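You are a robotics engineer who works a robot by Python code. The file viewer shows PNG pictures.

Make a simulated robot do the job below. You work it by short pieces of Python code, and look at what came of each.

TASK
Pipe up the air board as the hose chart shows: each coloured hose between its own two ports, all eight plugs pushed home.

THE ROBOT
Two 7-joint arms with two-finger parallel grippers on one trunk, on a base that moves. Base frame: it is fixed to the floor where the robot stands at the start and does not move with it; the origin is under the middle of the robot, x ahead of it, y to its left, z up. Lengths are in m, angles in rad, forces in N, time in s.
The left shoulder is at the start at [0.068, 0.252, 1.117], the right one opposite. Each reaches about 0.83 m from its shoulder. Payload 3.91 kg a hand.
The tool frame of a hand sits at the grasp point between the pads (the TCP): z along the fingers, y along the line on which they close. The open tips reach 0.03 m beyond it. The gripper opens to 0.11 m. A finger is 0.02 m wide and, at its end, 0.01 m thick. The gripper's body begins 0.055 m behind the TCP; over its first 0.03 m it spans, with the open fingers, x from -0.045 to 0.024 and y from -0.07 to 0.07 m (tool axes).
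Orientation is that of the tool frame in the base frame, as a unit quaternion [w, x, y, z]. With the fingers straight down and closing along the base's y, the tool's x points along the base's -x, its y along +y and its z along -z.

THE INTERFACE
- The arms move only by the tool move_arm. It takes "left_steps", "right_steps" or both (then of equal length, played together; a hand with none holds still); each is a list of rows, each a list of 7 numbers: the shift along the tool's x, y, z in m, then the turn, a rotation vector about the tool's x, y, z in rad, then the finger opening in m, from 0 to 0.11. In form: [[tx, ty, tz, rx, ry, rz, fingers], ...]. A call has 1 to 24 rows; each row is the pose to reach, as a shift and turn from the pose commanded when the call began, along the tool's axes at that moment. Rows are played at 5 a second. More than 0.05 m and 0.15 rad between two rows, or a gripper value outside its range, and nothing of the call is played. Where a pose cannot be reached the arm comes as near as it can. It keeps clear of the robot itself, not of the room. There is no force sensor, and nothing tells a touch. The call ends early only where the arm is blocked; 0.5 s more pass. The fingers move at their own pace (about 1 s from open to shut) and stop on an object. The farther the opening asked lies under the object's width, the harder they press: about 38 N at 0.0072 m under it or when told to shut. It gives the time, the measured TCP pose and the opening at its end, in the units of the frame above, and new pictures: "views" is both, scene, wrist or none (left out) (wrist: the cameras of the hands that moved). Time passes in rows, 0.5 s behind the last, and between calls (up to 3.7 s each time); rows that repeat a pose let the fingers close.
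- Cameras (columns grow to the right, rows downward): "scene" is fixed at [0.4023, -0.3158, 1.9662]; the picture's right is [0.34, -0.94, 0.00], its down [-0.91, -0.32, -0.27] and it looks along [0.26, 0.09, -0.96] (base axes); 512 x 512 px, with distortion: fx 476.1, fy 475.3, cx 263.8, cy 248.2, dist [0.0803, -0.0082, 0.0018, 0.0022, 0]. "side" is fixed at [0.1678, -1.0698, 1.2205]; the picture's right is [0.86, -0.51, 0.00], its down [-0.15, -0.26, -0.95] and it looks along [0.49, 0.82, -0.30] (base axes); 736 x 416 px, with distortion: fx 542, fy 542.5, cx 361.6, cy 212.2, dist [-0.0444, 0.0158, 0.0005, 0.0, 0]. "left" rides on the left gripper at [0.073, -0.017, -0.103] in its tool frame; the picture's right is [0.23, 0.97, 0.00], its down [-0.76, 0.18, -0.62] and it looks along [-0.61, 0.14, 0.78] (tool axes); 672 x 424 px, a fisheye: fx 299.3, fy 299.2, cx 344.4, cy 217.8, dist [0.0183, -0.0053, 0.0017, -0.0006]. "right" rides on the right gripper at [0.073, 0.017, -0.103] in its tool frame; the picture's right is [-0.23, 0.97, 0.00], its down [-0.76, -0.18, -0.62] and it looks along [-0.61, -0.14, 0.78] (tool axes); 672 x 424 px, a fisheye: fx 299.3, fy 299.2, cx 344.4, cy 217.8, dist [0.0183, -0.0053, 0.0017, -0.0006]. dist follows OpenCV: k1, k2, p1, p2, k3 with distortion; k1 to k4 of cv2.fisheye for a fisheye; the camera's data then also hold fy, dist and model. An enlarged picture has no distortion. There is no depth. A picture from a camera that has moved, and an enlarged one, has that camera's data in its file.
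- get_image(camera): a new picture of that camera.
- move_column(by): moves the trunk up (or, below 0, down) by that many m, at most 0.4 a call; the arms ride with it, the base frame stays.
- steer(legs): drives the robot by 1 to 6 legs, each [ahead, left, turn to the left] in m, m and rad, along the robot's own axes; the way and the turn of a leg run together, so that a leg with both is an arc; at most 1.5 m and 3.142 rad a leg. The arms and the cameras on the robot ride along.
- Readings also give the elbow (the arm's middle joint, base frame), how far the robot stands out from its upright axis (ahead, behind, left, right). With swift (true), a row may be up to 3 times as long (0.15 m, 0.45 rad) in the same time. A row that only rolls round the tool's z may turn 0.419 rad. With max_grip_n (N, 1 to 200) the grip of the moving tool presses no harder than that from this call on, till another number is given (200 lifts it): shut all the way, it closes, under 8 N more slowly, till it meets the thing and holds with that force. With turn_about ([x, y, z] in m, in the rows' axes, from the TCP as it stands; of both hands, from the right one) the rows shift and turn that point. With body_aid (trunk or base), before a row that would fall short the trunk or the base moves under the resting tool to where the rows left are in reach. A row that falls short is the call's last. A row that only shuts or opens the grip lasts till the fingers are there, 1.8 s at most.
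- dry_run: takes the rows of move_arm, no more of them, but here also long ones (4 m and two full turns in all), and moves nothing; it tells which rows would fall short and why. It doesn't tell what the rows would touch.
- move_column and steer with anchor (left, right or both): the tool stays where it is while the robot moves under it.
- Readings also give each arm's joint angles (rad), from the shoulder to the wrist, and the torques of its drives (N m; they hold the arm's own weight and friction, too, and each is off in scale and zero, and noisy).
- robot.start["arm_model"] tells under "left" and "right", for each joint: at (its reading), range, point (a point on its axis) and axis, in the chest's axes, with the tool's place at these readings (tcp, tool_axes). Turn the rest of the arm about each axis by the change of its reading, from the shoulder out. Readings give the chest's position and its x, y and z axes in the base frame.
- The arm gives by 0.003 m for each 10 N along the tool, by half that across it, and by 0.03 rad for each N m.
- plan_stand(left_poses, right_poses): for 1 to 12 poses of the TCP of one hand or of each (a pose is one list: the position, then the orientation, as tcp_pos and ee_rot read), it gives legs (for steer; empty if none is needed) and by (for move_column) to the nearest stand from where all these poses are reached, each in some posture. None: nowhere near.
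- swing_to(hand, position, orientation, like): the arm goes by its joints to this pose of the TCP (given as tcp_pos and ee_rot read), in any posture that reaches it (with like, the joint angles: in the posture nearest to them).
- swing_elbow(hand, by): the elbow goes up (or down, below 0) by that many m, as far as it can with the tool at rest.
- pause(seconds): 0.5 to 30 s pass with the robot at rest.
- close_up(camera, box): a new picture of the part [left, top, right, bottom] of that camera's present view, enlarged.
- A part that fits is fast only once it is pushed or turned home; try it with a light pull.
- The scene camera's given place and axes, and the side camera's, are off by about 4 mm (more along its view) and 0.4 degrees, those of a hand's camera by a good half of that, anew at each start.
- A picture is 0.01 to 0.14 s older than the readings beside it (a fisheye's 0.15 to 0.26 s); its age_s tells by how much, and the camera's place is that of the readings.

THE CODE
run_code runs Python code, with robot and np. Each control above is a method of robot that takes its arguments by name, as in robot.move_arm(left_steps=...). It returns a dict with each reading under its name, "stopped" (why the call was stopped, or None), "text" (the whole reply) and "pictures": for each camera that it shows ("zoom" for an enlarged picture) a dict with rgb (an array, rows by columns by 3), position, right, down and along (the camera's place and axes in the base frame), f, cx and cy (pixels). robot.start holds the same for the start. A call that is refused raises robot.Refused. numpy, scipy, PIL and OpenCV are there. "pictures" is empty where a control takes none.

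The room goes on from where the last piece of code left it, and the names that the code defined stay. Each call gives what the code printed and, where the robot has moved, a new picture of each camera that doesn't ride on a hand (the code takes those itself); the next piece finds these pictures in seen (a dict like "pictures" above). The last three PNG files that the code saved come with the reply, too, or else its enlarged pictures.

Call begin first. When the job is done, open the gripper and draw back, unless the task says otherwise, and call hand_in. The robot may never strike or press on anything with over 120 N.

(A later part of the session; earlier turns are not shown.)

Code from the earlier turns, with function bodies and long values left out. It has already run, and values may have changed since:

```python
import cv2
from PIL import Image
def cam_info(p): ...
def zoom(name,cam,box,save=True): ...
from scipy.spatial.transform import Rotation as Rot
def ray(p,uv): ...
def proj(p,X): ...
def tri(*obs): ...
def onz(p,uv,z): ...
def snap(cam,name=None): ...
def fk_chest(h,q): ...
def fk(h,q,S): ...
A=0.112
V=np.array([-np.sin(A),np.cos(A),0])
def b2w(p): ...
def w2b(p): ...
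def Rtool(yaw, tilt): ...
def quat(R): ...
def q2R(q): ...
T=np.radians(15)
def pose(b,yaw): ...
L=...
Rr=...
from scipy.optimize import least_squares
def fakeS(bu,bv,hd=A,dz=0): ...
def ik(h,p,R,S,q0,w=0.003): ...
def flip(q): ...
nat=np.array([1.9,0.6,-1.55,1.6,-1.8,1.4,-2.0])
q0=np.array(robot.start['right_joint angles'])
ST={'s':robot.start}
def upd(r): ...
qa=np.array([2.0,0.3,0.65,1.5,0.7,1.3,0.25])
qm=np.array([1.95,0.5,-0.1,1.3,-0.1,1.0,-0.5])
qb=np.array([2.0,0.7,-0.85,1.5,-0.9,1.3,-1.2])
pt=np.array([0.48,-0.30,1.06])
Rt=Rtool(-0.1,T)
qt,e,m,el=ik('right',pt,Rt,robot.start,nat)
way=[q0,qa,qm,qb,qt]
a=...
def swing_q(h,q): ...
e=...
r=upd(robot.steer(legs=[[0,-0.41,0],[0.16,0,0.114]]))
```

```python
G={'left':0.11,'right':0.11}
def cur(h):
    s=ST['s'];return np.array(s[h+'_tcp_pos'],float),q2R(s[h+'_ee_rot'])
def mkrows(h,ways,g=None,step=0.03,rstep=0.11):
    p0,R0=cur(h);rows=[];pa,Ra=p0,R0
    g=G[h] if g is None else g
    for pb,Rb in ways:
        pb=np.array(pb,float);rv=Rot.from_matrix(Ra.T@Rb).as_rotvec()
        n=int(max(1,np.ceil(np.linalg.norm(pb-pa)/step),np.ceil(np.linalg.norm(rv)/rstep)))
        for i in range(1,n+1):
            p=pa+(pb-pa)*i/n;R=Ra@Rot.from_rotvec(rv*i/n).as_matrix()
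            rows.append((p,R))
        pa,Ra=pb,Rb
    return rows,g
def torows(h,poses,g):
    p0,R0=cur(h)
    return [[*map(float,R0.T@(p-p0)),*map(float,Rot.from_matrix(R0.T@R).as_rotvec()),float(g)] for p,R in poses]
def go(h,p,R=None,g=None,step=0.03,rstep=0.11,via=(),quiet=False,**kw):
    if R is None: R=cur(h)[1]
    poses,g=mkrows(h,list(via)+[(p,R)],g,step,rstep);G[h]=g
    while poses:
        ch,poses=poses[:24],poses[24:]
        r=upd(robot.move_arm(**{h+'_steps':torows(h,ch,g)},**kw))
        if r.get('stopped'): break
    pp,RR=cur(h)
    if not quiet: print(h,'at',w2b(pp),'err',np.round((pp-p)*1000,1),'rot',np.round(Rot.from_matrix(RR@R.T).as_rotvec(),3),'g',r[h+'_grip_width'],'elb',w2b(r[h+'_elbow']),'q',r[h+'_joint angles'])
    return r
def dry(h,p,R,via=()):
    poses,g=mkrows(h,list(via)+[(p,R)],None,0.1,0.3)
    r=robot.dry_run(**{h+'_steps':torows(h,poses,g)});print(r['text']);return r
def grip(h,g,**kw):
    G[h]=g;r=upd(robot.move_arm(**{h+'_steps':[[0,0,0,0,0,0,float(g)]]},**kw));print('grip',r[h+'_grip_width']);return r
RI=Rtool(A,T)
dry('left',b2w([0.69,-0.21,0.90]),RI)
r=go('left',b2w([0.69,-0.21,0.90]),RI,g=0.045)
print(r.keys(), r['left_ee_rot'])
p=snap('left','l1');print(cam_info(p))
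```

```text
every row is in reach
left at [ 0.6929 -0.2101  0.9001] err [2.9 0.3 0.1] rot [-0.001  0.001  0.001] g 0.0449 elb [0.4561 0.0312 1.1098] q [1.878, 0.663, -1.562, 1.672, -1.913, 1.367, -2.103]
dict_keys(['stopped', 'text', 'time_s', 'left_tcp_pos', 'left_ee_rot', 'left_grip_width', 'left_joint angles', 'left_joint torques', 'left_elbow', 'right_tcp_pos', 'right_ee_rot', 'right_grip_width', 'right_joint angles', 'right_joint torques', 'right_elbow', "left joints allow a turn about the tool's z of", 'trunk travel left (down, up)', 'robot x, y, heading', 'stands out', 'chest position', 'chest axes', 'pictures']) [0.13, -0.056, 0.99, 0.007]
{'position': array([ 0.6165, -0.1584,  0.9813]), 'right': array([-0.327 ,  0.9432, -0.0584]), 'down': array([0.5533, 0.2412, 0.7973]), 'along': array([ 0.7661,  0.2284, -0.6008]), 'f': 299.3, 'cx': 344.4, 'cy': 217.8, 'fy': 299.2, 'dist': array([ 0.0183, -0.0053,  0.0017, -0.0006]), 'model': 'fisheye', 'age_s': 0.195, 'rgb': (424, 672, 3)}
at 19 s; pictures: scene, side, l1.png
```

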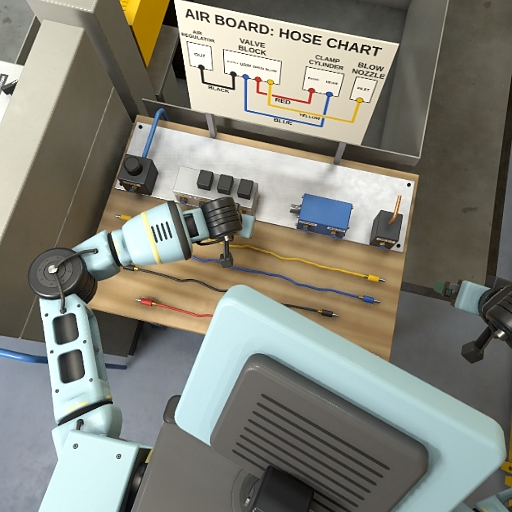

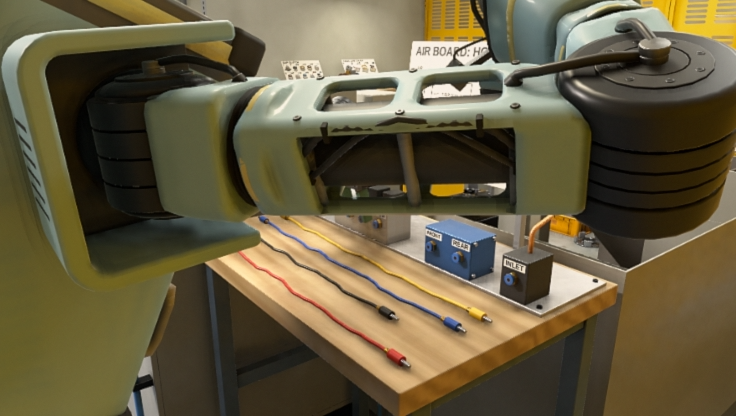

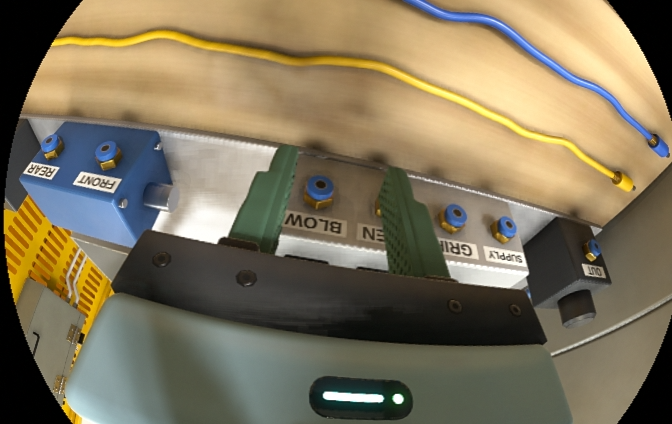

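```python
r=upd(robot.pause(seconds=1.0));print(w2b(r['left_tcp_pos']),r['left_ee_rot'],r['chest position'])
p=zoom('z1','left',[264,154,376,225]);print(cam_info(p))
p=zoom('z2','left',[240,110,460,270]);print(cam_info(p))
```

```text
[ 0.6929 -0.2103  0.9009] [0.13, -0.056, 0.99, 0.007] [0.2034, -0.381, 1.156]
{'position': array([ 0.6166, -0.1588,  0.9799]), 'right': array([-0.3257,  0.9437, -0.0577]), 'down': array([0.5525, 0.2396, 0.7984]), 'along': array([ 0.7672,  0.2281, -0.5994]), 'f': 1736.8, 'cx': 484.8, 'cy': 506.9, 'age_s': 0.196, 'rgb': (672, 672, 3)}
{'position': array([ 0.6166, -0.1588,  0.9799]), 'right': array([-0.3257,  0.9437, -0.0577]), 'down': array([0.5525, 0.2396, 0.7984]), 'along': array([ 0.7672,  0.2281, -0.5994]), 'f': 836.6, 'cx': 317.2, 'cy': 424.0, 'age_s': 0.196, 'rgb': (672, 672, 3)}
at 20 s; pictures: scene, side, z1.png, z2.png
```

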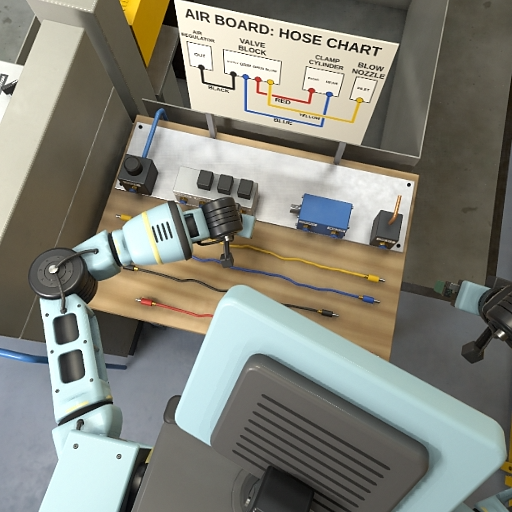

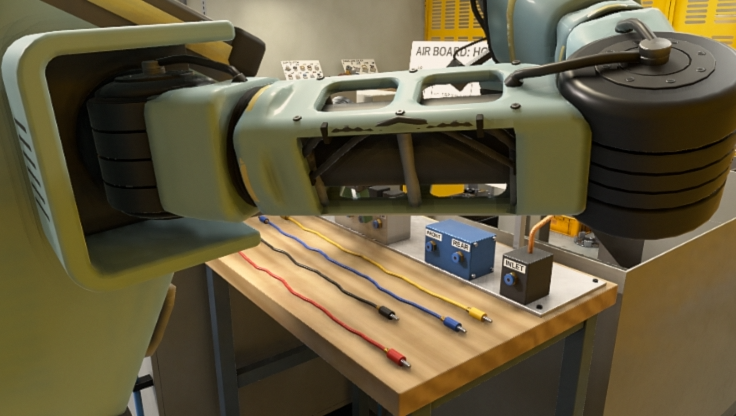

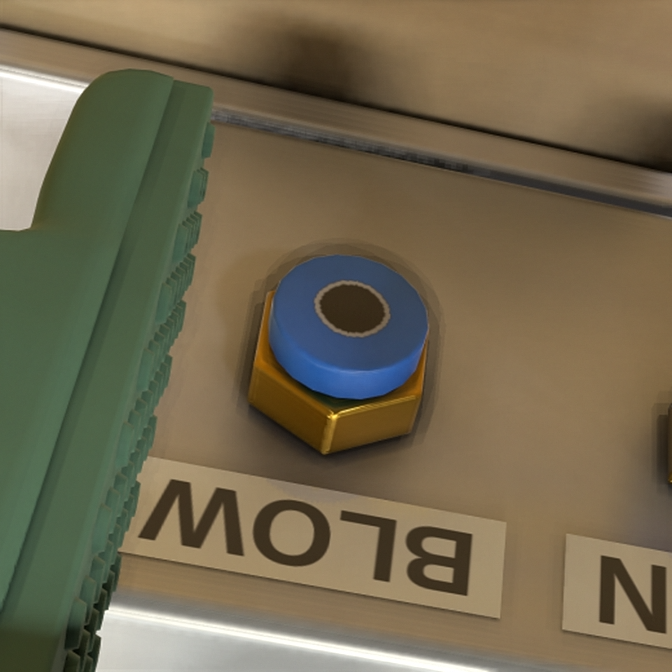

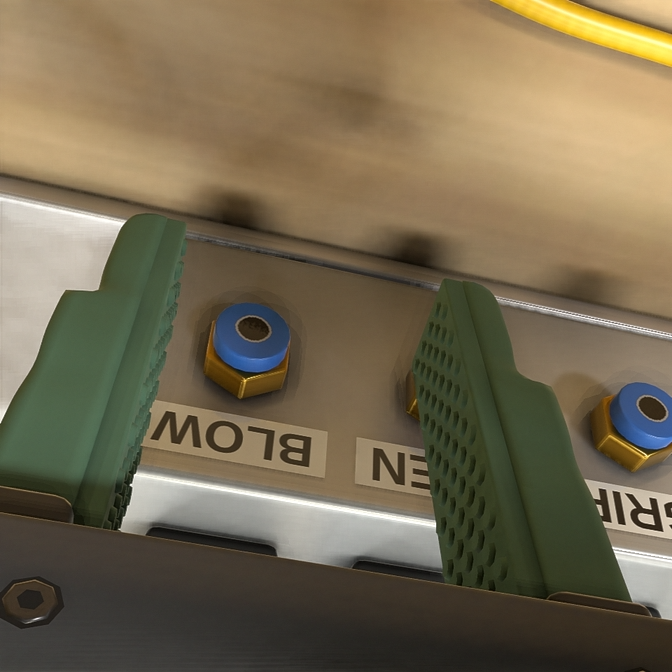

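```python
import time
PORT={'OUT':[0.735,0.1569,0.8395],'SUP':[0.749,0.0261,0.8407],'GRIP':[0.755,-0.0239,0.84],'OPEN':[0.7605,-0.0746,0.8404],'BLOW':[0.7664,-0.1249,0.8399],'FRONT':[0.7837,-0.2905,0.8394],'REAR':[0.7917,-0.3608,0.8396],'INLET':[0.8064,-0.4806,0.8395]}
PORT={k:np.array(v) for k,v in PORT.items()}
def zoom_at(name,cam,base,X,half=56,save=False):
    u,v=proj(base,X)[0];H,Wd=base['rgb'].shape[:2]
    half=min(half,u,Wd-u,v,H-v)
    if half<20: return None
    return zoom(name,cam,[round(u-half),round(v-half),round(u+half),round(v+half)],save)
from scipy import ndimage as ndi
def find_hole(p,X,maxd=0.012):
    im=p['rgb'].astype(float);im=ndi.gaussian_filter(im,(0.8,0.8,0))
    bl=(im[...,2]-im[...,0])/(im.sum(2)/3+20)
    m=bl>0.3
    holes=ndi.binary_fill_holes(m)&~m
    lab,n=ndi.label(holes);u0=proj(p,X)[0];d=(X-p['position'])@p['along'];best=None
    for i in range(1,n+1):
        a=(lab==i);ar=a.sum();ex=np.pi*(0.0042*p['f']/d)**2
        if ar<0.25*ex or ar>1.6*ex: continue
        c=max(cv2.findContours(a.astype(np.uint8),cv2.RETR_EXTERNAL,cv2.CHAIN_APPROX_NONE)[0],key=len)
        if len(c)<12: continue
        (x,y),(w,h),an=cv2.fitEllipse(c)
        if abs(np.pi*(w+1)*(h+1)/4/ar-1)>0.08: continue
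        yy,xx=np.nonzero(a);x,y=xx.mean(),yy.mean()
        e=np.hypot(x-u0[0],y-u0[1])
        if e<maxd*p['f']/d and(best is None or e<best[0]): best=(e,(x,y),(w,h))
    return best
def camvec(p,uv):
    return np.array([(uv[0]-p['cx'])/p['f'],(uv[1]-p['cy'])/p['f'],1.])
VIEWS={'left':[],'right':[]}
def look_ports(h,names=None,wait=0.5):
    if wait: upd(robot.pause(seconds=wait))
    base=snap(h);obs={}
    for k in(names or PORT):
        X=PORT[k];c=X-base['position']
        if c@base['along']/np.linalg.norm(c)<0.65: continue
        u,v=proj(base,X)[0]
        if v>275: continue
        p=zoom_at('t',h,base,X,half=40)
        if p is None: continue
        b=find_hole(p,X)
        if b: obs[k]=camvec(p,b[1])
    vw=dict(pos=np.array(base['position']),R=np.c_[base['right'],base['down'],base['along']],obs=obs,tcp=cur(h))
    VIEWS[h].append(vw);print(list(obs));return vw
t0=time.time()
look_ports('left',wait=0)
print(time.time()-t0)
for b,yaw,tl in [([0.66,-0.135,0.885],0,15),([0.68,-0.06,0.93],0.0,25),([0.66,-0.28,0.90],0.5,15),([0.66,-0.12,0.90],-0.45,15),([0.62,-0.15,0.88],0,35),([0.72,-0.17,0.95],0.0,5)]:
    go('left',b2w(b),Rtool(A+yaw,np.radians(tl)),g=0.07);look_ports('left')
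print(time.time()-t0)
```

```text
['OUT', 'SUP', 'GRIP', 'BLOW']
16.05080008506775
left at [ 0.6589 -0.1355  0.8863] err [-1.1 -0.6  1.3] rot [-0.002 -0.001 -0.003] g 0.07 elb [0.4062 0.0929 1.1047] q [1.836, 0.895, -1.566, 1.826, -1.934, 1.312, -2.168]
['OUT', 'GRIP']
STOPPED stopped in row 3 (left hand): the arm was blocked; the commanded pose is now the measured one
left at [ 0.6689 -0.0987  0.9092] err [ -6.7 -39.7 -20.8] rot [-0.01   0.079 -0.005] g 0.07 elb [0.3791 0.115  1.1156] q [1.854, 0.998, -1.538, 1.857, -1.969, 1.264, -2.231]
['OUT', 'SUP']
left at [ 0.6585 -0.277   0.9002] err [-1.9  2.8  0.2] rot [ 0.002 -0.001 -0.001] g 0.07 elb [ 0.482  -0.0245  1.0946] q [1.831, 0.475, -1.513, 1.7, -2.0, 1.604, -1.428]
['OPEN', 'FRONT']
left at [ 0.6596 -0.1219  0.9011] err [-0.2 -1.9  1.1] rot [-0.002 -0.     0.001] g 0.07 elb [0.39   0.1078 1.113 ] q [1.847, 0.962, -1.532, 1.799, -1.796, 1.25, -2.73]
['OUT']
STOPPED stopped in row 6 (left hand): the arm was blocked; the commanded pose is now the measured one
left at [ 0.6255 -0.1537  0.886 ] err [ 5.9 -3.   6. ] rot [ 0.006  0.044 -0.065] g 0.07 elb [0.3698 0.1174 1.0881] q [1.707, 1.011, -1.538, 2.131, -2.361, 1.218, -1.957]
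['OUT']
left at [ 0.7188 -0.1654  0.9513] err [-1.7  4.5  1.3] rot [-0.001 -0.001  0.004] g 0.07 elb [0.4623 0.0268 1.1238] q [1.927, 0.644, -1.443, 1.426, -1.717, 1.567, -2.367]
['SUP', 'GRIP']
108.09787940979004
at 33 s; pictures: scene, side, 091_zoom.png, 092_zoom.png, 093_zoom.png
```

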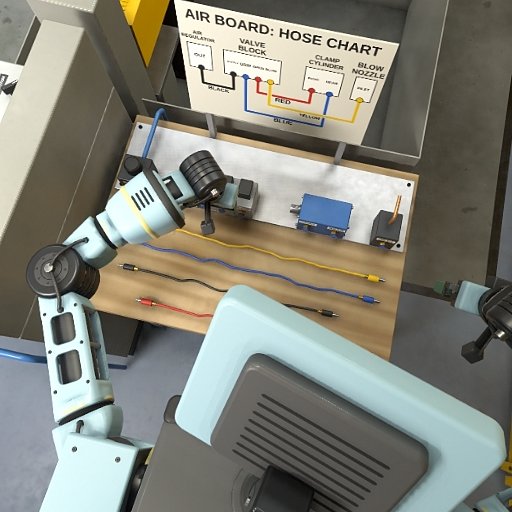

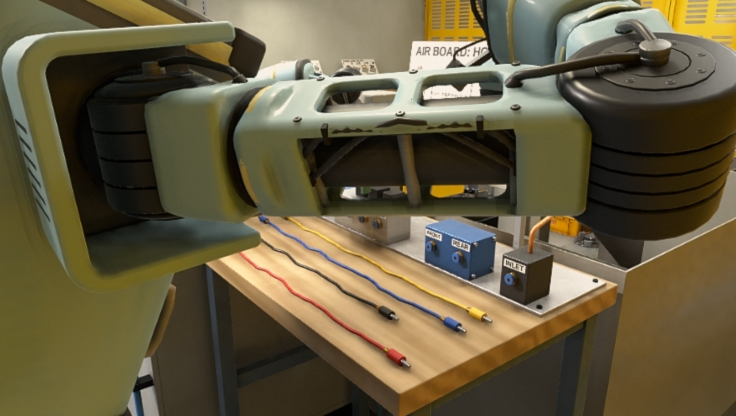

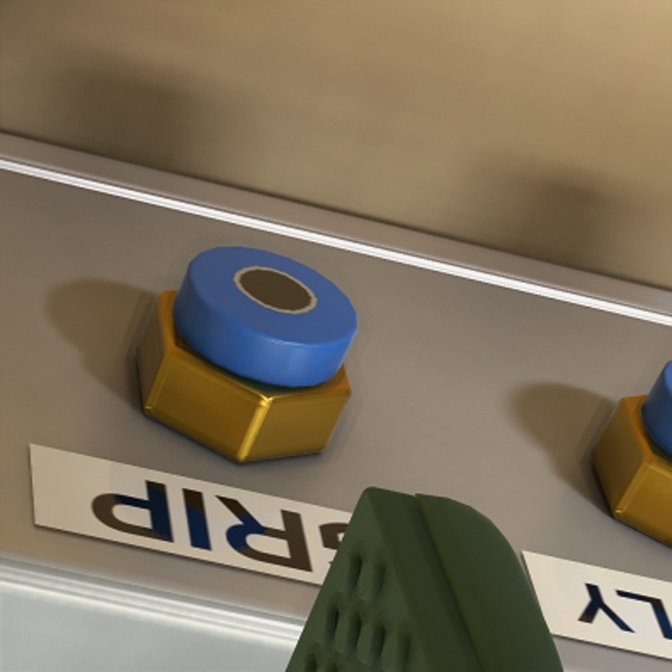

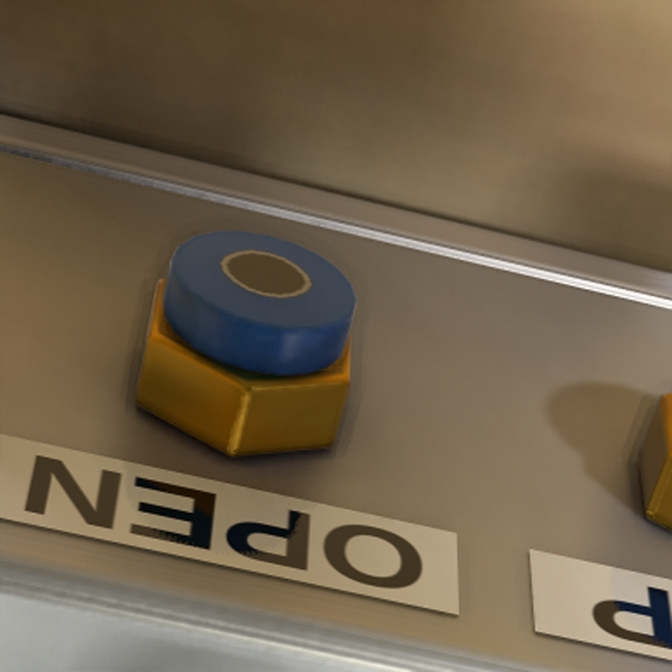

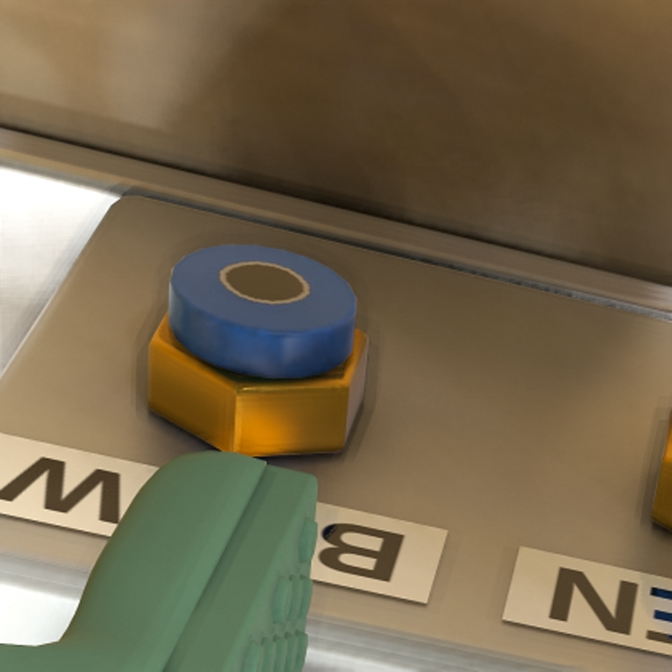

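```python
side0=robot.start['pictures']['side']
for uv in [(128,190),(145,265),(120,130)]:
    o,d=ray(side0,uv);t=(0.181-o@V)/(d@V);print(w2b(o+t*d))
s=ST['s'];print(w2b([*s['robot x, y, heading'][:2],0]),s['chest position'])
def elbow_worst(h,p,R):
    s=ST['s'];_,_,pts=fk(h,s[h+'_joint angles'],s)
    sh=pts[1];l1=np.linalg.norm(pts[3]-sh);l2=np.linalg.norm(pts[5]-pts[3])
    wr=p-0.19*R[:,2];d=np.linalg.norm(wr-sh);n=(wr-sh)/d
    a=(l1**2-l2**2+d*d)/(2*d);r=np.sqrt(max(l1*l1-a*a,0));e=V-(V@n)*n;e/=np.linalg.norm(e)
    return w2b(sh+a*n+r*e),d,l1+l2
for b,tl in [([0.68,-0.06,0.93],25),([0.62,-0.15,0.88],35)]: print(elbow_worst('left',b2w(b),Rtool(A,np.radians(tl))))
go('left',b2w([0.66,-0.25,0.97]),RI)
r=upd(robot.steer(legs=[[0.015,-0.075,0]]));print(w2b([*r['robot x, y, heading'][:2],0]),r['robot x, y, heading'])
for P in L: print(w2b(P[:3]),elbow_worst('left',np.array(P[:3]),q2R(P[3:])))
for P in Rr: print(w2b(P[:3]),elbow_worst('right',np.array(P[:3]),q2R(P[3:]))[1])
```

```text
[0.3375 0.181  0.9012]
[0.3533 0.181  0.7128]
[0.337  0.181  1.0379]
[ 0.1178 -0.4012  0.    ] [0.2037, -0.3812, 1.156]
(array([0.3583, 0.1307, 1.128 ]), np.float64(0.4341537493809459), np.float64(0.6429070830428227))
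(array([0.3665, 0.1185, 1.084 ]), np.float64(0.3519205412190581), np.float64(0.6429070830428227))
left at [ 0.6627 -0.2524  0.97  ] err [ 3. -2.  0.] rot [0.001 0.003 0.001] g 0.07 elb [0.4663 0.0192 1.1263] q [1.939, 0.613, -1.447, 1.791, -1.859, 1.559, -1.981]
[ 0.1308 -0.4763  0.    ] [0.1832, -0.4587, 0.117]
[0.686 0.08  0.82 ] (array([0.3897, 0.0379, 1.0898]), np.float64(0.5738392175268539), np.float64(0.6428986391090254))
[ 0.487 -0.04   0.82 ] (array([0.2662, 0.0977, 1.1113]), np.float64(0.35429254619036105), np.float64(0.6428986391090254))
[0.73  0.074 0.865] (array([0.3792, 0.0488, 1.1094]), np.float64(0.580895009313959), np.float64(0.6428986391090254))
[ 0.73  -0.21   0.865] (array([ 0.4467, -0.0144,  1.0958]), np.float64(0.4973689811785571), np.float64(0.6428986391090254))
[ 0.56  -0.465  0.82 ] (array([ 0.4876, -0.1171,  1.0318]), np.float64(0.4366254646070153), np.float64(0.6428986391090254))
[ 0.686 -0.565  0.82 ] 0.5543991371832252
[ 0.487 -0.575  0.82 ] 0.3840089148476804
[ 0.73  -0.376  0.865] 0.6091404592090995
[ 0.73  -0.568  0.865] 0.5213191522198892
at 36 s; pictures: scene, side
```

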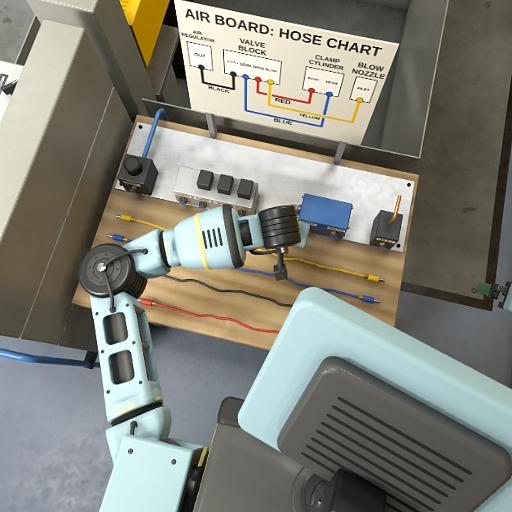

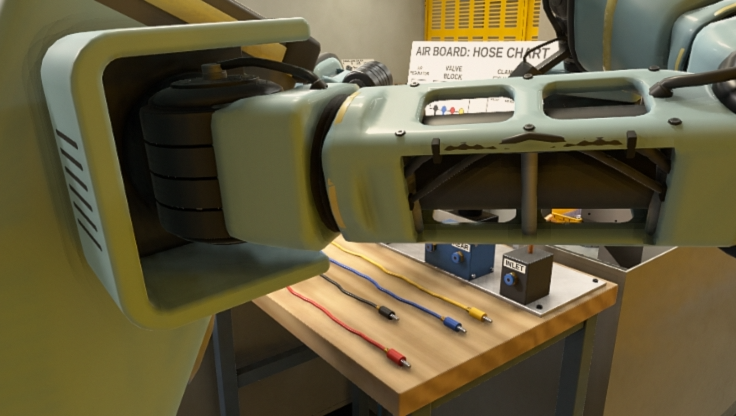

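```python
import glob,os
fs=sorted(glob.glob('*_zoom.png'));print(len(fs),fs[-40:])
im=Image.open('093_zoom.png');print(im.info)
a=np.array(im.convert('RGB')).astype(float)
for uv in [(200,280),(265,255),(330,290),(265,315),(265,282),(260,350)]: print(a[uv[1],uv[0]])
```

```text
0 []
Traceback (most recent call last):
  File "code19", line 3, in <module>
    im=Image.open('093_zoom.png');print(im.info)
FileNotFoundError: [Errno 2] No such file or directory: '093_zoom.png'
at 36 s; pictures: none, as the robot has not moved
```

```python
class Halt(Exception): pass
def cab_clear(p,R):
    e,d,_=elbow_worst('left',p,R)
    return np.hypot(max(0.338-e[0],0),max(0.181-e[1],0)),d
_go=go
def go(h,p,R=None,g=None,step=0.03,rstep=0.11,via=(),quiet=False,minclear=0.10,**kw):
    if R is None: R=cur(h)[1]
    p=np.array(p,float)
    if h=='left':
        poses,_=mkrows(h,list(via)+[(p,R)],g,step,rstep)
        c=min(cab_clear(*x)[0] for x in poses)
        if c<minclear: raise Halt('elbow clearance %.3f'%c)
    r=_go(h,p,R,g,step,rstep,via,quiet,**kw)
    if r.get('stopped'): raise Halt(r['stopped'])
    return r
go('left',b2w([0.69,-0.185,0.93]),RI)
upd(robot.pause(seconds=0.5))
base=snap('left','l2')
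for k in ['OPEN','BLOW']:
    p=zoom_at('t'+k,'left',base,PORT[k],half=40,save=True)
    print(find_hole(p,PORT[k]),proj(p,PORT[k]))
    im=ndi.gaussian_filter(p['rgb'].astype(float),(0.8,0.8,0));bl=(im[...,2]-im[...,0])/(im.sum(2)/3+20)
Image.fromarray(np.clip(bl*200+100,0,255).astype(np.uint8)).save('bl.png')
```

```text
left at [ 0.69   -0.1839  0.9263] err [-0.2  1.1 -3.7] rot [0.001 0.005 0.001] g 0.07 elb [0.409  0.0235 1.11  ] q [1.843, 0.93, -1.44, 1.777, -1.871, 1.407, -2.292]
(np.float64(71.28492727517325), (np.float64(264.71951727007905), np.float64(313.56970453599666)), (63.240596771240234, 94.65018463134766)) [[327.9677 346.4514]]
(np.float64(97.93838746190015), (np.float64(259.7975508591744), np.float64(313.0276515899664)), (64.6969985961914, 97.43619537353516)) [[349.8133 351.6164]]
at 38 s; pictures: scene, side, tOPEN.png, tBLOW.png, bl.png
```

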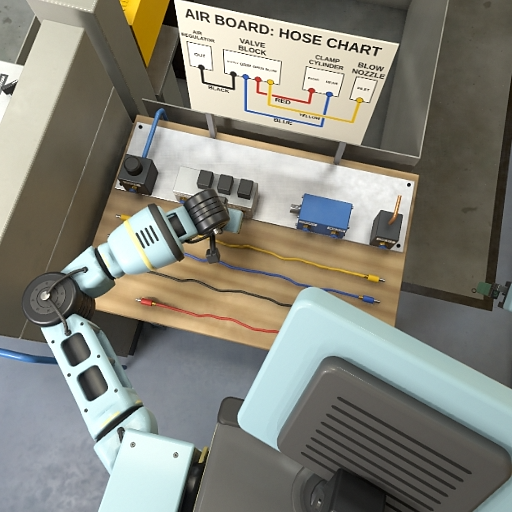

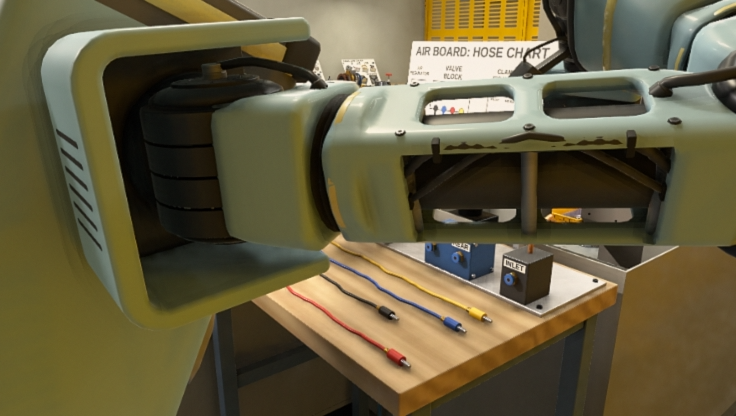

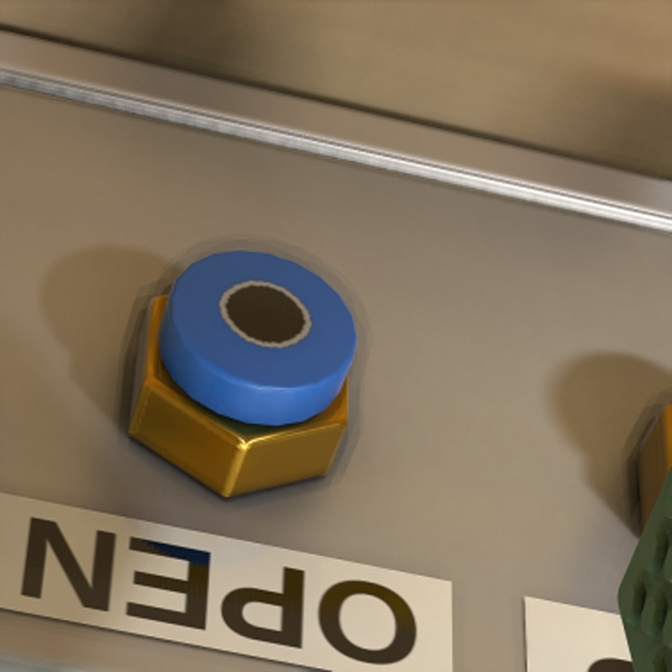

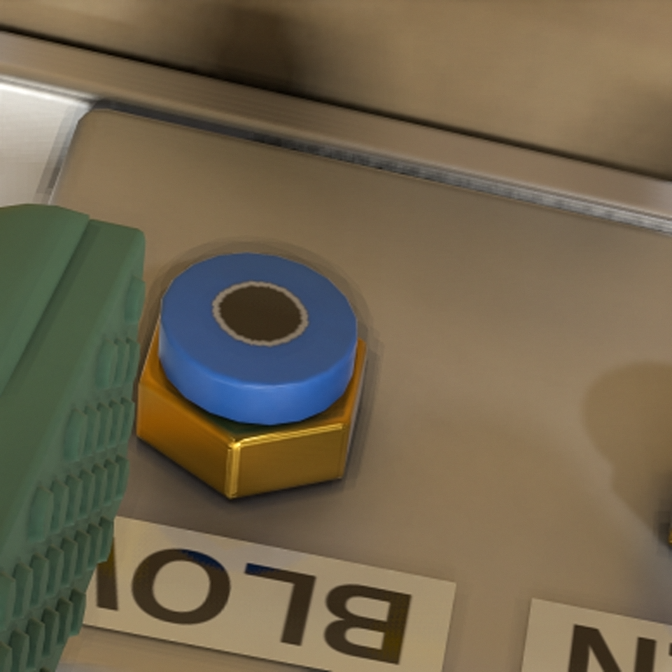

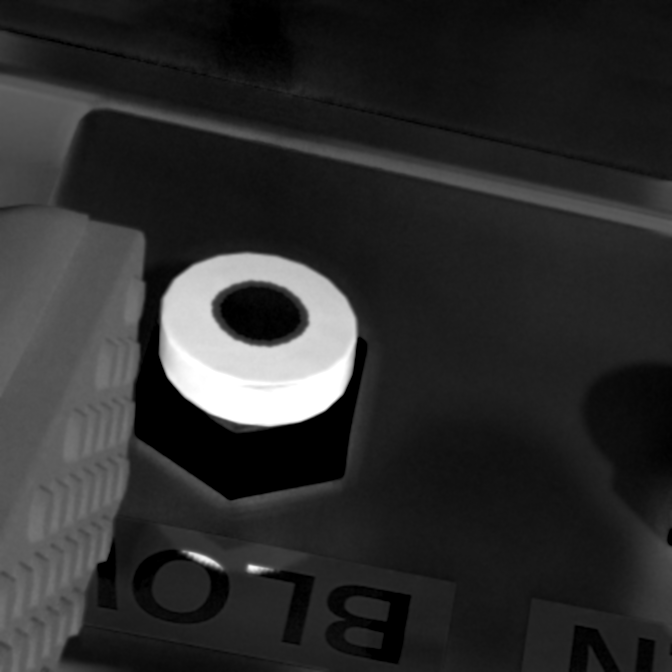

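```python
def find_hole(p,X,maxd=0.014):
    im=p['rgb'].astype(float);im=ndi.gaussian_filter(im,(0.8,0.8,0))
    bl=(im[...,2]-im[...,0])/(im.sum(2)/3+20)
    u0=proj(p,X)[0];d=(X-p['position'])@p['along'];best=None
    for th in [0.2,0.08,0.4]:
        m=bl>th
        holes=ndi.binary_fill_holes(m)&~m
        lab,n=ndi.label(holes)
        for i,sl in enumerate(ndi.find_objects(lab),1):
            ex=np.pi*(0.0042*p['f']/d)**2
            ar=(lab[sl]==i).sum()
            if ar<0.15*ex or ar>1.8*ex: continue
            a=(lab==i)
            c=max(cv2.findContours(a.astype(np.uint8),cv2.RETR_EXTERNAL,cv2.CHAIN_APPROX_NONE)[0],key=len)
            if len(c)<12: continue
            (x,y),(w,h),an=cv2.fitEllipse(c)
            if abs(np.pi*(w+1)*(h+1)/4/ar-1)>0.06: continue
            yy,xx=np.nonzero(a);x,y=xx.mean(),yy.mean()
            e=np.hypot(x-u0[0],y-u0[1])
            if e<maxd*p['f']/d and(best is None or e<best[0]): best=(e,(x,y),(w,h))
        if best: return best
VIEWS['old']=VIEWS['left'];VIEWS['left']=[]
N5=['SUP','GRIP','OPEN','BLOW','FRONT','REAR','OUT']
look_ports('left',N5,wait=0)
for b,yaw,tl in [([0.66,-0.16,0.885],0,15),([0.70,-0.12,0.93],0.0,25),([0.66,-0.29,0.90],0.5,15),([0.66,-0.17,0.90],-0.4,15),([0.64,-0.30,0.89],0,32),([0.72,-0.27,0.95],0.0,3),([0.68,-0.36,0.92],0.1,15)]:
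    go('left',b2w(b),Rtool(A+yaw,np.radians(tl)),g=0.1);look_ports('left',N5)
```

```text
['SUP', 'OPEN', 'BLOW', 'OUT']
left at [ 0.6588 -0.1632  0.8879] err [-0.8 -3.3  2.9] rot [ 0.002 -0.005 -0.001] g 0.0998 elb [0.3817 0.0478 1.102 ] q [1.759, 1.031, -1.466, 1.876, -1.943, 1.321, -2.269]
['GRIP', 'OPEN', 'BLOW', 'OUT']
left at [ 0.7011 -0.1162  0.9301] err [0.7 3.9 0.1] rot [-0.006  0.004 -0.001] g 0.0998 elb [0.3657 0.0545 1.1096] q [1.789, 1.098, -1.408, 1.806, -1.97, 1.222, -2.389]
['SUP', 'GRIP', 'OPEN', 'OUT']
left at [ 0.6597 -0.2936  0.9006] err [ 0.1 -3.6  0.6] rot [ 0.001 -0.007  0.002] g 0.0998 elb [ 0.4666 -0.0463  1.0826] q [1.773, 0.651, -1.449, 1.834, -2.033, 1.616, -1.484]
['OPEN', 'BLOW', 'FRONT']
left at [ 0.6628 -0.1716  0.9006] err [ 2.9 -1.2  0.6] rot [0.004 0.002 0.001] g 0.0998 elb [0.3822 0.0482 1.1049] q [1.784, 1.04, -1.463, 1.847, -1.817, 1.274, -2.723]
['SUP', 'OPEN']
left at [ 0.6416 -0.2978  0.8893] err [ 1.4  2.4 -0.7] rot [0.002 0.001 0.005] g 0.0998 elb [ 0.4351 -0.0071  1.0688] q [1.693, 0.791, -1.503, 2.11, -2.4, 1.415, -1.777]
['SUP', 'GRIP', 'OUT']
left at [ 0.721  -0.2681  0.9498] err [ 0.7  2.  -0.2] rot [-0.003 -0.004 -0.002] g 0.0998 elb [ 0.4841 -0.063   1.1118] q [1.887, 0.599, -1.386, 1.452, -1.733, 1.627, -2.311]
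['SUP', 'GRIP', 'OPEN', 'BLOW']
left at [ 0.6757 -0.3608  0.9238] err [-4.2 -1.3  3.8] rot [-0.002  0.005  0.002] g 0.0998 elb [ 0.494  -0.0903  1.0975] q [1.833, 0.504, -1.445, 1.737, -1.976, 1.562, -1.831]
['SUP', 'GRIP', 'OPEN', 'FRONT', 'REAR']
at 53 s; pictures: scene, side, 167_zoom.png, 168_zoom.png, 169_zoom.png
```

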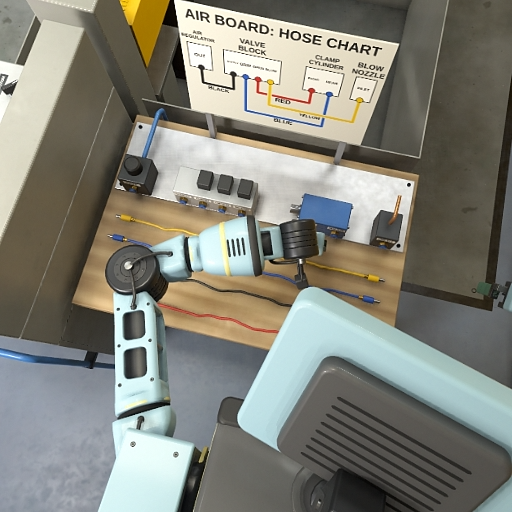

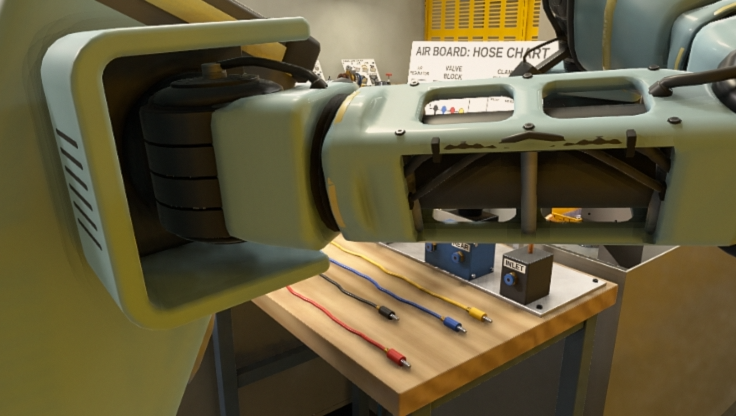

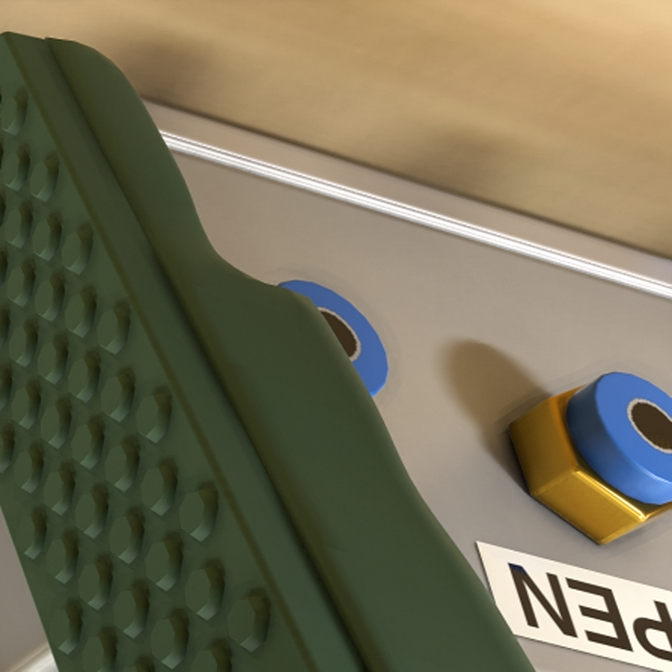

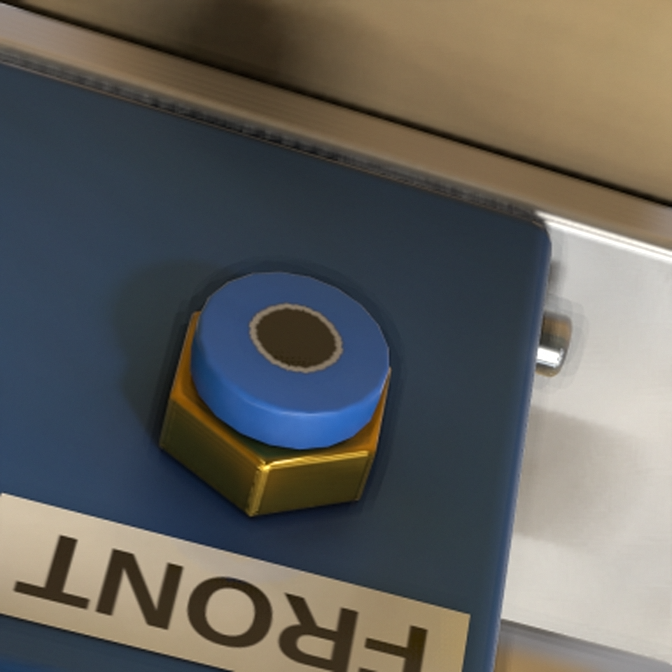

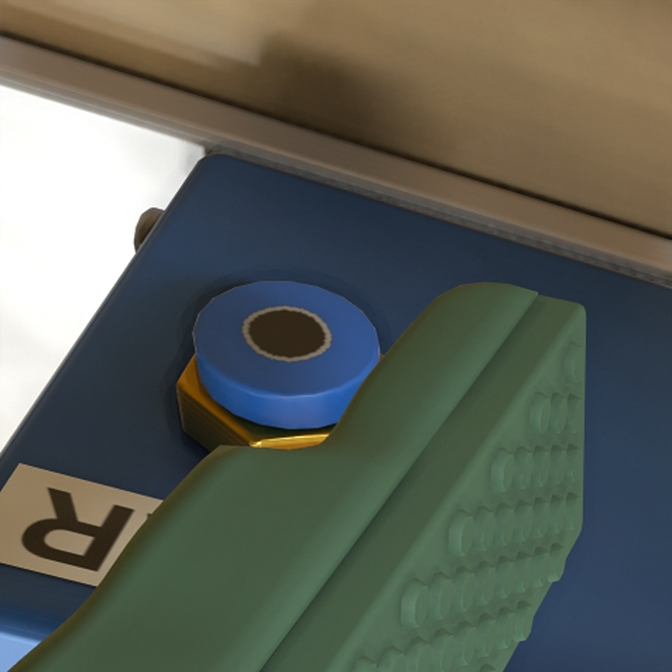

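```python
for vw in VIEWS['left']:
    p,R=vw['tcp'];print(R.T@(vw['pos']-p),Rot.from_matrix(R.T@vw['R']).as_rotvec())
def mount(h):
    t=np.mean([vw['tcp'][1].T@(vw['pos']-vw['tcp'][0]) for vw in VIEWS[h]],0)
    Rm=Rot.from_matrix([vw['tcp'][1].T@vw['R'] for vw in VIEWS[h]]).mean().as_matrix();return t,Rm
def BA(h,views,sp=0.0005,sr=0.0012,so=0.0003,src='cam'):
    names=sorted({k for v in views for k in v['obs']});t0,R0=mount(h);n=len(names)
    def poses(x):
        out=[]
        for i,v in enumerate(views):
            if src=='cam': pos,Rc=v['pos'],Rot.from_matrix(v['R']).as_matrix()
            else: pos,Rc=v['tcp'][0]+v['tcp'][1]@t0,v['tcp'][1]@R0
            e=x[6+3*n+6*i:12+3*n+6*i]
            out.append((pos+Rc@x[:3]+e[:3],Rc@Rot.from_rotvec(x[3:6]+e[3:]).as_matrix()))
        return out
    def f(x):
        res=[]
        for v,(pos,Rc) in zip(views,poses(x)):
            for k,c in v['obs'].items():
                j=names.index(k);d=Rc.T@(x[6+3*j:9+3*j]-pos)
                res+=list((d/np.linalg.norm(d)-c/np.linalg.norm(c))/so)
        e=x[6+3*n:].reshape(-1,6)
        return np.r_[res,(e[:,:3]/sp).ravel(),(e[:,3:]/sr).ravel(),x[:3]/0.0025,x[3:6]/0.004]
    x0=np.r_[np.zeros(6),np.concatenate([PORT[k] for k in names]),np.zeros(6*len(views))]
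    s=least_squares(f,x0,x_scale=1e-3,loss='soft_l1',f_scale=2);x=s.x
    cov=np.linalg.inv(s.jac.T@s.jac);sd=np.sqrt(np.diag(cov))
    print('cost',s.cost,'mount',x[:6],'sd',sd[:6])
    for j,k in enumerate(names): print(k,w2b(x[6+3*j:9+3*j]),sd[6+3*j:9+3*j])
    print(np.round(x[6+3*n:].reshape(-1,6)*1000,2))
    return x[:6],{k:x[6+3*j:9+3*j] for j,k in enumerate(names)}
m,P1=BA('left',VIEWS['left']);m2,P2=BA('left',VIEWS['left'],src='tcp')
```

```text
[ 0.0737 -0.0154 -0.104 ] [-0.5661 -0.4523  1.2886]
[ 0.0724 -0.0158 -0.1033] [-0.5696 -0.4491  1.287 ]
[ 0.0749 -0.0175 -0.1029] [-0.5685 -0.4502  1.287 ]
[ 0.0727 -0.018  -0.1036] [-0.5658 -0.4495  1.2889]
[ 0.0746 -0.0181 -0.1036] [-0.5675 -0.4511  1.2866]
[ 0.0739 -0.0163 -0.1041] [-0.568  -0.449   1.2842]
[ 0.073  -0.0166 -0.1026] [-0.566  -0.4499  1.2856]
[ 0.0726 -0.0173 -0.1027] [-0.5677 -0.4509  1.2865]
code22:26: RuntimeWarning: invalid value encountered in sqrt
  cov=np.linalg.inv(s.jac.T@s.jac);sd=np.sqrt(np.diag(cov))
cost 16.04148490306014 mount [ 0.0037 -0.001  -0.0016  0.0005  0.0007 -0.0029] sd [0.0012 0.0015 0.0014 0.0025 0.0022 0.0023]
BLOW [ 0.7341 -0.2149  0.8486] [0.0011 0.0011 0.0017]
FRONT [ 0.7316 -0.3796  0.8512] [0.0025 0.0011 0.0025]
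GRIP [ 0.7341 -0.1149  0.8486] [0.0011 0.0011 0.0017]
OPEN [ 0.734  -0.1649  0.8486] [0.0011 0.0011 0.0017]
OUT [0.7342 0.0652 0.8483] [0.0013 0.0016 0.0018]
REAR [ 0.8824 -0.5112  0.6995] [nan nan nan]
SUP [ 0.734  -0.065   0.8486] [0.0011 0.0011 0.0017]
[[-0.55 -0.61  0.23  0.34  0.26 -0.5 ]
 [-0.52 -0.36 -0.04  0.52 -0.43 -0.3 ]
 [ 0.44 -0.59 -0.06 -0.12 -0.72  0.07]
 [-0.51  1.17 -0.19  0.24  1.38 -0.49]
 [ 0.11  0.89 -0.09 -0.09  0.82 -0.51]
 [ 0.32 -0.15 -0.35  0.43 -1.19  0.24]
 [ 0.72  0.54  0.44 -1.22  0.22  0.44]
 [-0.   -0.42  0.07 -0.16 -0.2   0.82]]
cost 15.072436772110745 mount [ 0.0012  0.0009 -0.0033 -0.0015 -0.0012 -0.0014] sd [0.0011 0.0014 0.0014 0.0025 0.0022 0.0023]
BLOW [ 0.7345 -0.2178  0.852 ] [0.0008 0.001  0.0016]
FRONT [ 0.7334 -0.3821  0.8527] [0.0024 0.001  0.0024]
GRIP [ 0.7348 -0.1178  0.8519] [0.0009 0.0011 0.0015]
OPEN [ 0.7345 -0.1678  0.852 ] [0.0009 0.001  0.0015]
OUT [0.7348 0.0616 0.8521] [0.0011 0.0016 0.0017]
REAR [ 0.7494 -0.4585  0.8365] [nan nan nan]
SUP [ 0.7349 -0.0679  0.8519] [0.001  0.0011 0.0016]
[[-0.79  0.05  0.74  0.02 -0.2   0.55]
 [ 0.35  0.67  0.39 -0.92  0.7   0.6 ]
 [ 0.15 -1.5  -0.62  0.57 -0.87  0.05]
 [-0.31  0.12 -0.33  0.47  0.31  0.03]
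 [-0.12  0.03  0.14 -0.14  0.13 -0.51]
 [-0.14  0.1  -0.12  0.23  0.43 -0.67]
 [ 0.24  0.49 -0.03 -0.32  0.23 -0.28]
 [ 0.52 -0.52 -0.12 -0.08 -0.91  0.1 ]]
at 53 s; pictures: none, as the robot has not moved
```

```python
for k in PORT:
    if k in P1 and k!='REAR': PORT[k]=(P1[k]+P2[k])/2
PORT['REAR']=b2w([0.734,-0.451,0.85]);PORT['INLET']=b2w([0.734,-0.571,0.85])
go('left',b2w([0.66,-0.10,1.02]),RI,g=0.045)
print(w2b(cur('right')[0]))
N3=['BLOW','FRONT','REAR','INLET']
go('right',b2w([0.66,-0.56,1.0]),RI,g=0.1)
for b,yaw,tl in [([0.66,-0.52,0.90],0,15),([0.69,-0.43,0.93],0.0,25),([0.65,-0.58,0.90],0.45,15),([0.66,-0.47,0.90],-0.5,15),([0.64,-0.50,0.89],0,32),([0.70,-0.50,0.96],0.0,3),([0.66,-0.41,0.89],0.1,15)]:
    go('right',b2w(b),Rtool(A+yaw,np.radians(tl)),g=0.1);look_ports('right',N3)
```

```text
left at [ 0.6613 -0.1008  1.0153] err [ 1.4 -0.7 -4.7] rot [-0.003 -0.001  0.005] g 0.0454 elb [0.3594 0.0644 1.1369] q [1.939, 1.141, -1.309, 1.827, -1.719, 1.552, -2.47]
[ 0.6094 -0.7756  1.1066]
right at [ 0.6623 -0.558   0.9983] err [ 2.   2.2 -1.7] rot [-0.003 -0.001  0.001] g 0.1001 elb [ 0.508  -0.8426  1.1335] q [1.951, 0.445, -1.391, 1.768, -1.857, 1.662, -1.857]
right at [ 0.6571 -0.5205  0.8993] err [-2.8 -0.8 -0.7] rot [-0.001 -0.003  0.001] g 0.1001 elb [ 0.514  -0.8167  1.0854] q [1.808, 0.349, -1.504, 1.705, -2.025, 1.532, -1.789]
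['FRONT', 'REAR', 'INLET']
right at [ 0.6895 -0.4306  0.9319] err [-0.4 -0.6  1.9] rot [ 0.001  0.009 -0.007] g 0.1001 elb [ 0.5253 -0.7264  1.1064] q [1.876, 0.084, -1.524, 1.471, -2.136, 1.515, -1.74]
['FRONT', 'REAR', 'INLET']
right at [ 0.6501 -0.5801  0.8997] err [ 0.1 -0.1 -0.3] rot [-0.001 -0.008  0.004] g 0.1001 elb [ 0.4843 -0.8846  1.0931] q [1.831, 0.578, -1.536, 1.841, -1.939, 1.367, -2.307]
['BLOW', 'REAR', 'INLET']
right at [ 0.6618 -0.4696  0.8997] err [ 1.7  0.6 -0.3] rot [ 0.002  0.006 -0.004] g 0.1001 elb [ 0.5234 -0.7402  1.0827] q [1.813, 0.12, -1.501, 1.468, -2.025, 1.662, -1.309]
['FRONT', 'REAR', 'INLET']
right at [ 0.6408 -0.5002  0.8924] err [ 0.8 -0.1  2.4] rot [-0.006  0.     0.003] g 0.1001 elb [ 0.5178 -0.8036  1.0903] q [1.85, 0.321, -1.682, 1.885, -2.334, 1.491, -1.506]
['INLET']
right at [ 0.7003 -0.5     0.9578] err [ 0.3  0.  -2.2] rot [ 0.005 -0.001  0.004] g 0.1001 elb [ 0.5245 -0.7615  1.1309] q [1.953, 0.194, -1.468, 1.309, -1.703, 1.611, -2.035]
['FRONT', 'REAR', 'INLET']
right at [ 0.659  -0.4114  0.8921] err [-0.8 -1.5  2.1] rot [-0.006  0.007 -0.002] g 0.1001 elb [ 0.523  -0.7117  1.0994] q [1.871, 0.037, -1.599, 1.407, -1.958, 1.447, -1.838]
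['BLOW', 'FRONT', 'REAR', 'INLET']
at 71 s; pictures: scene, side, 214_zoom.png, 215_zoom.png, 216_zoom.png
```

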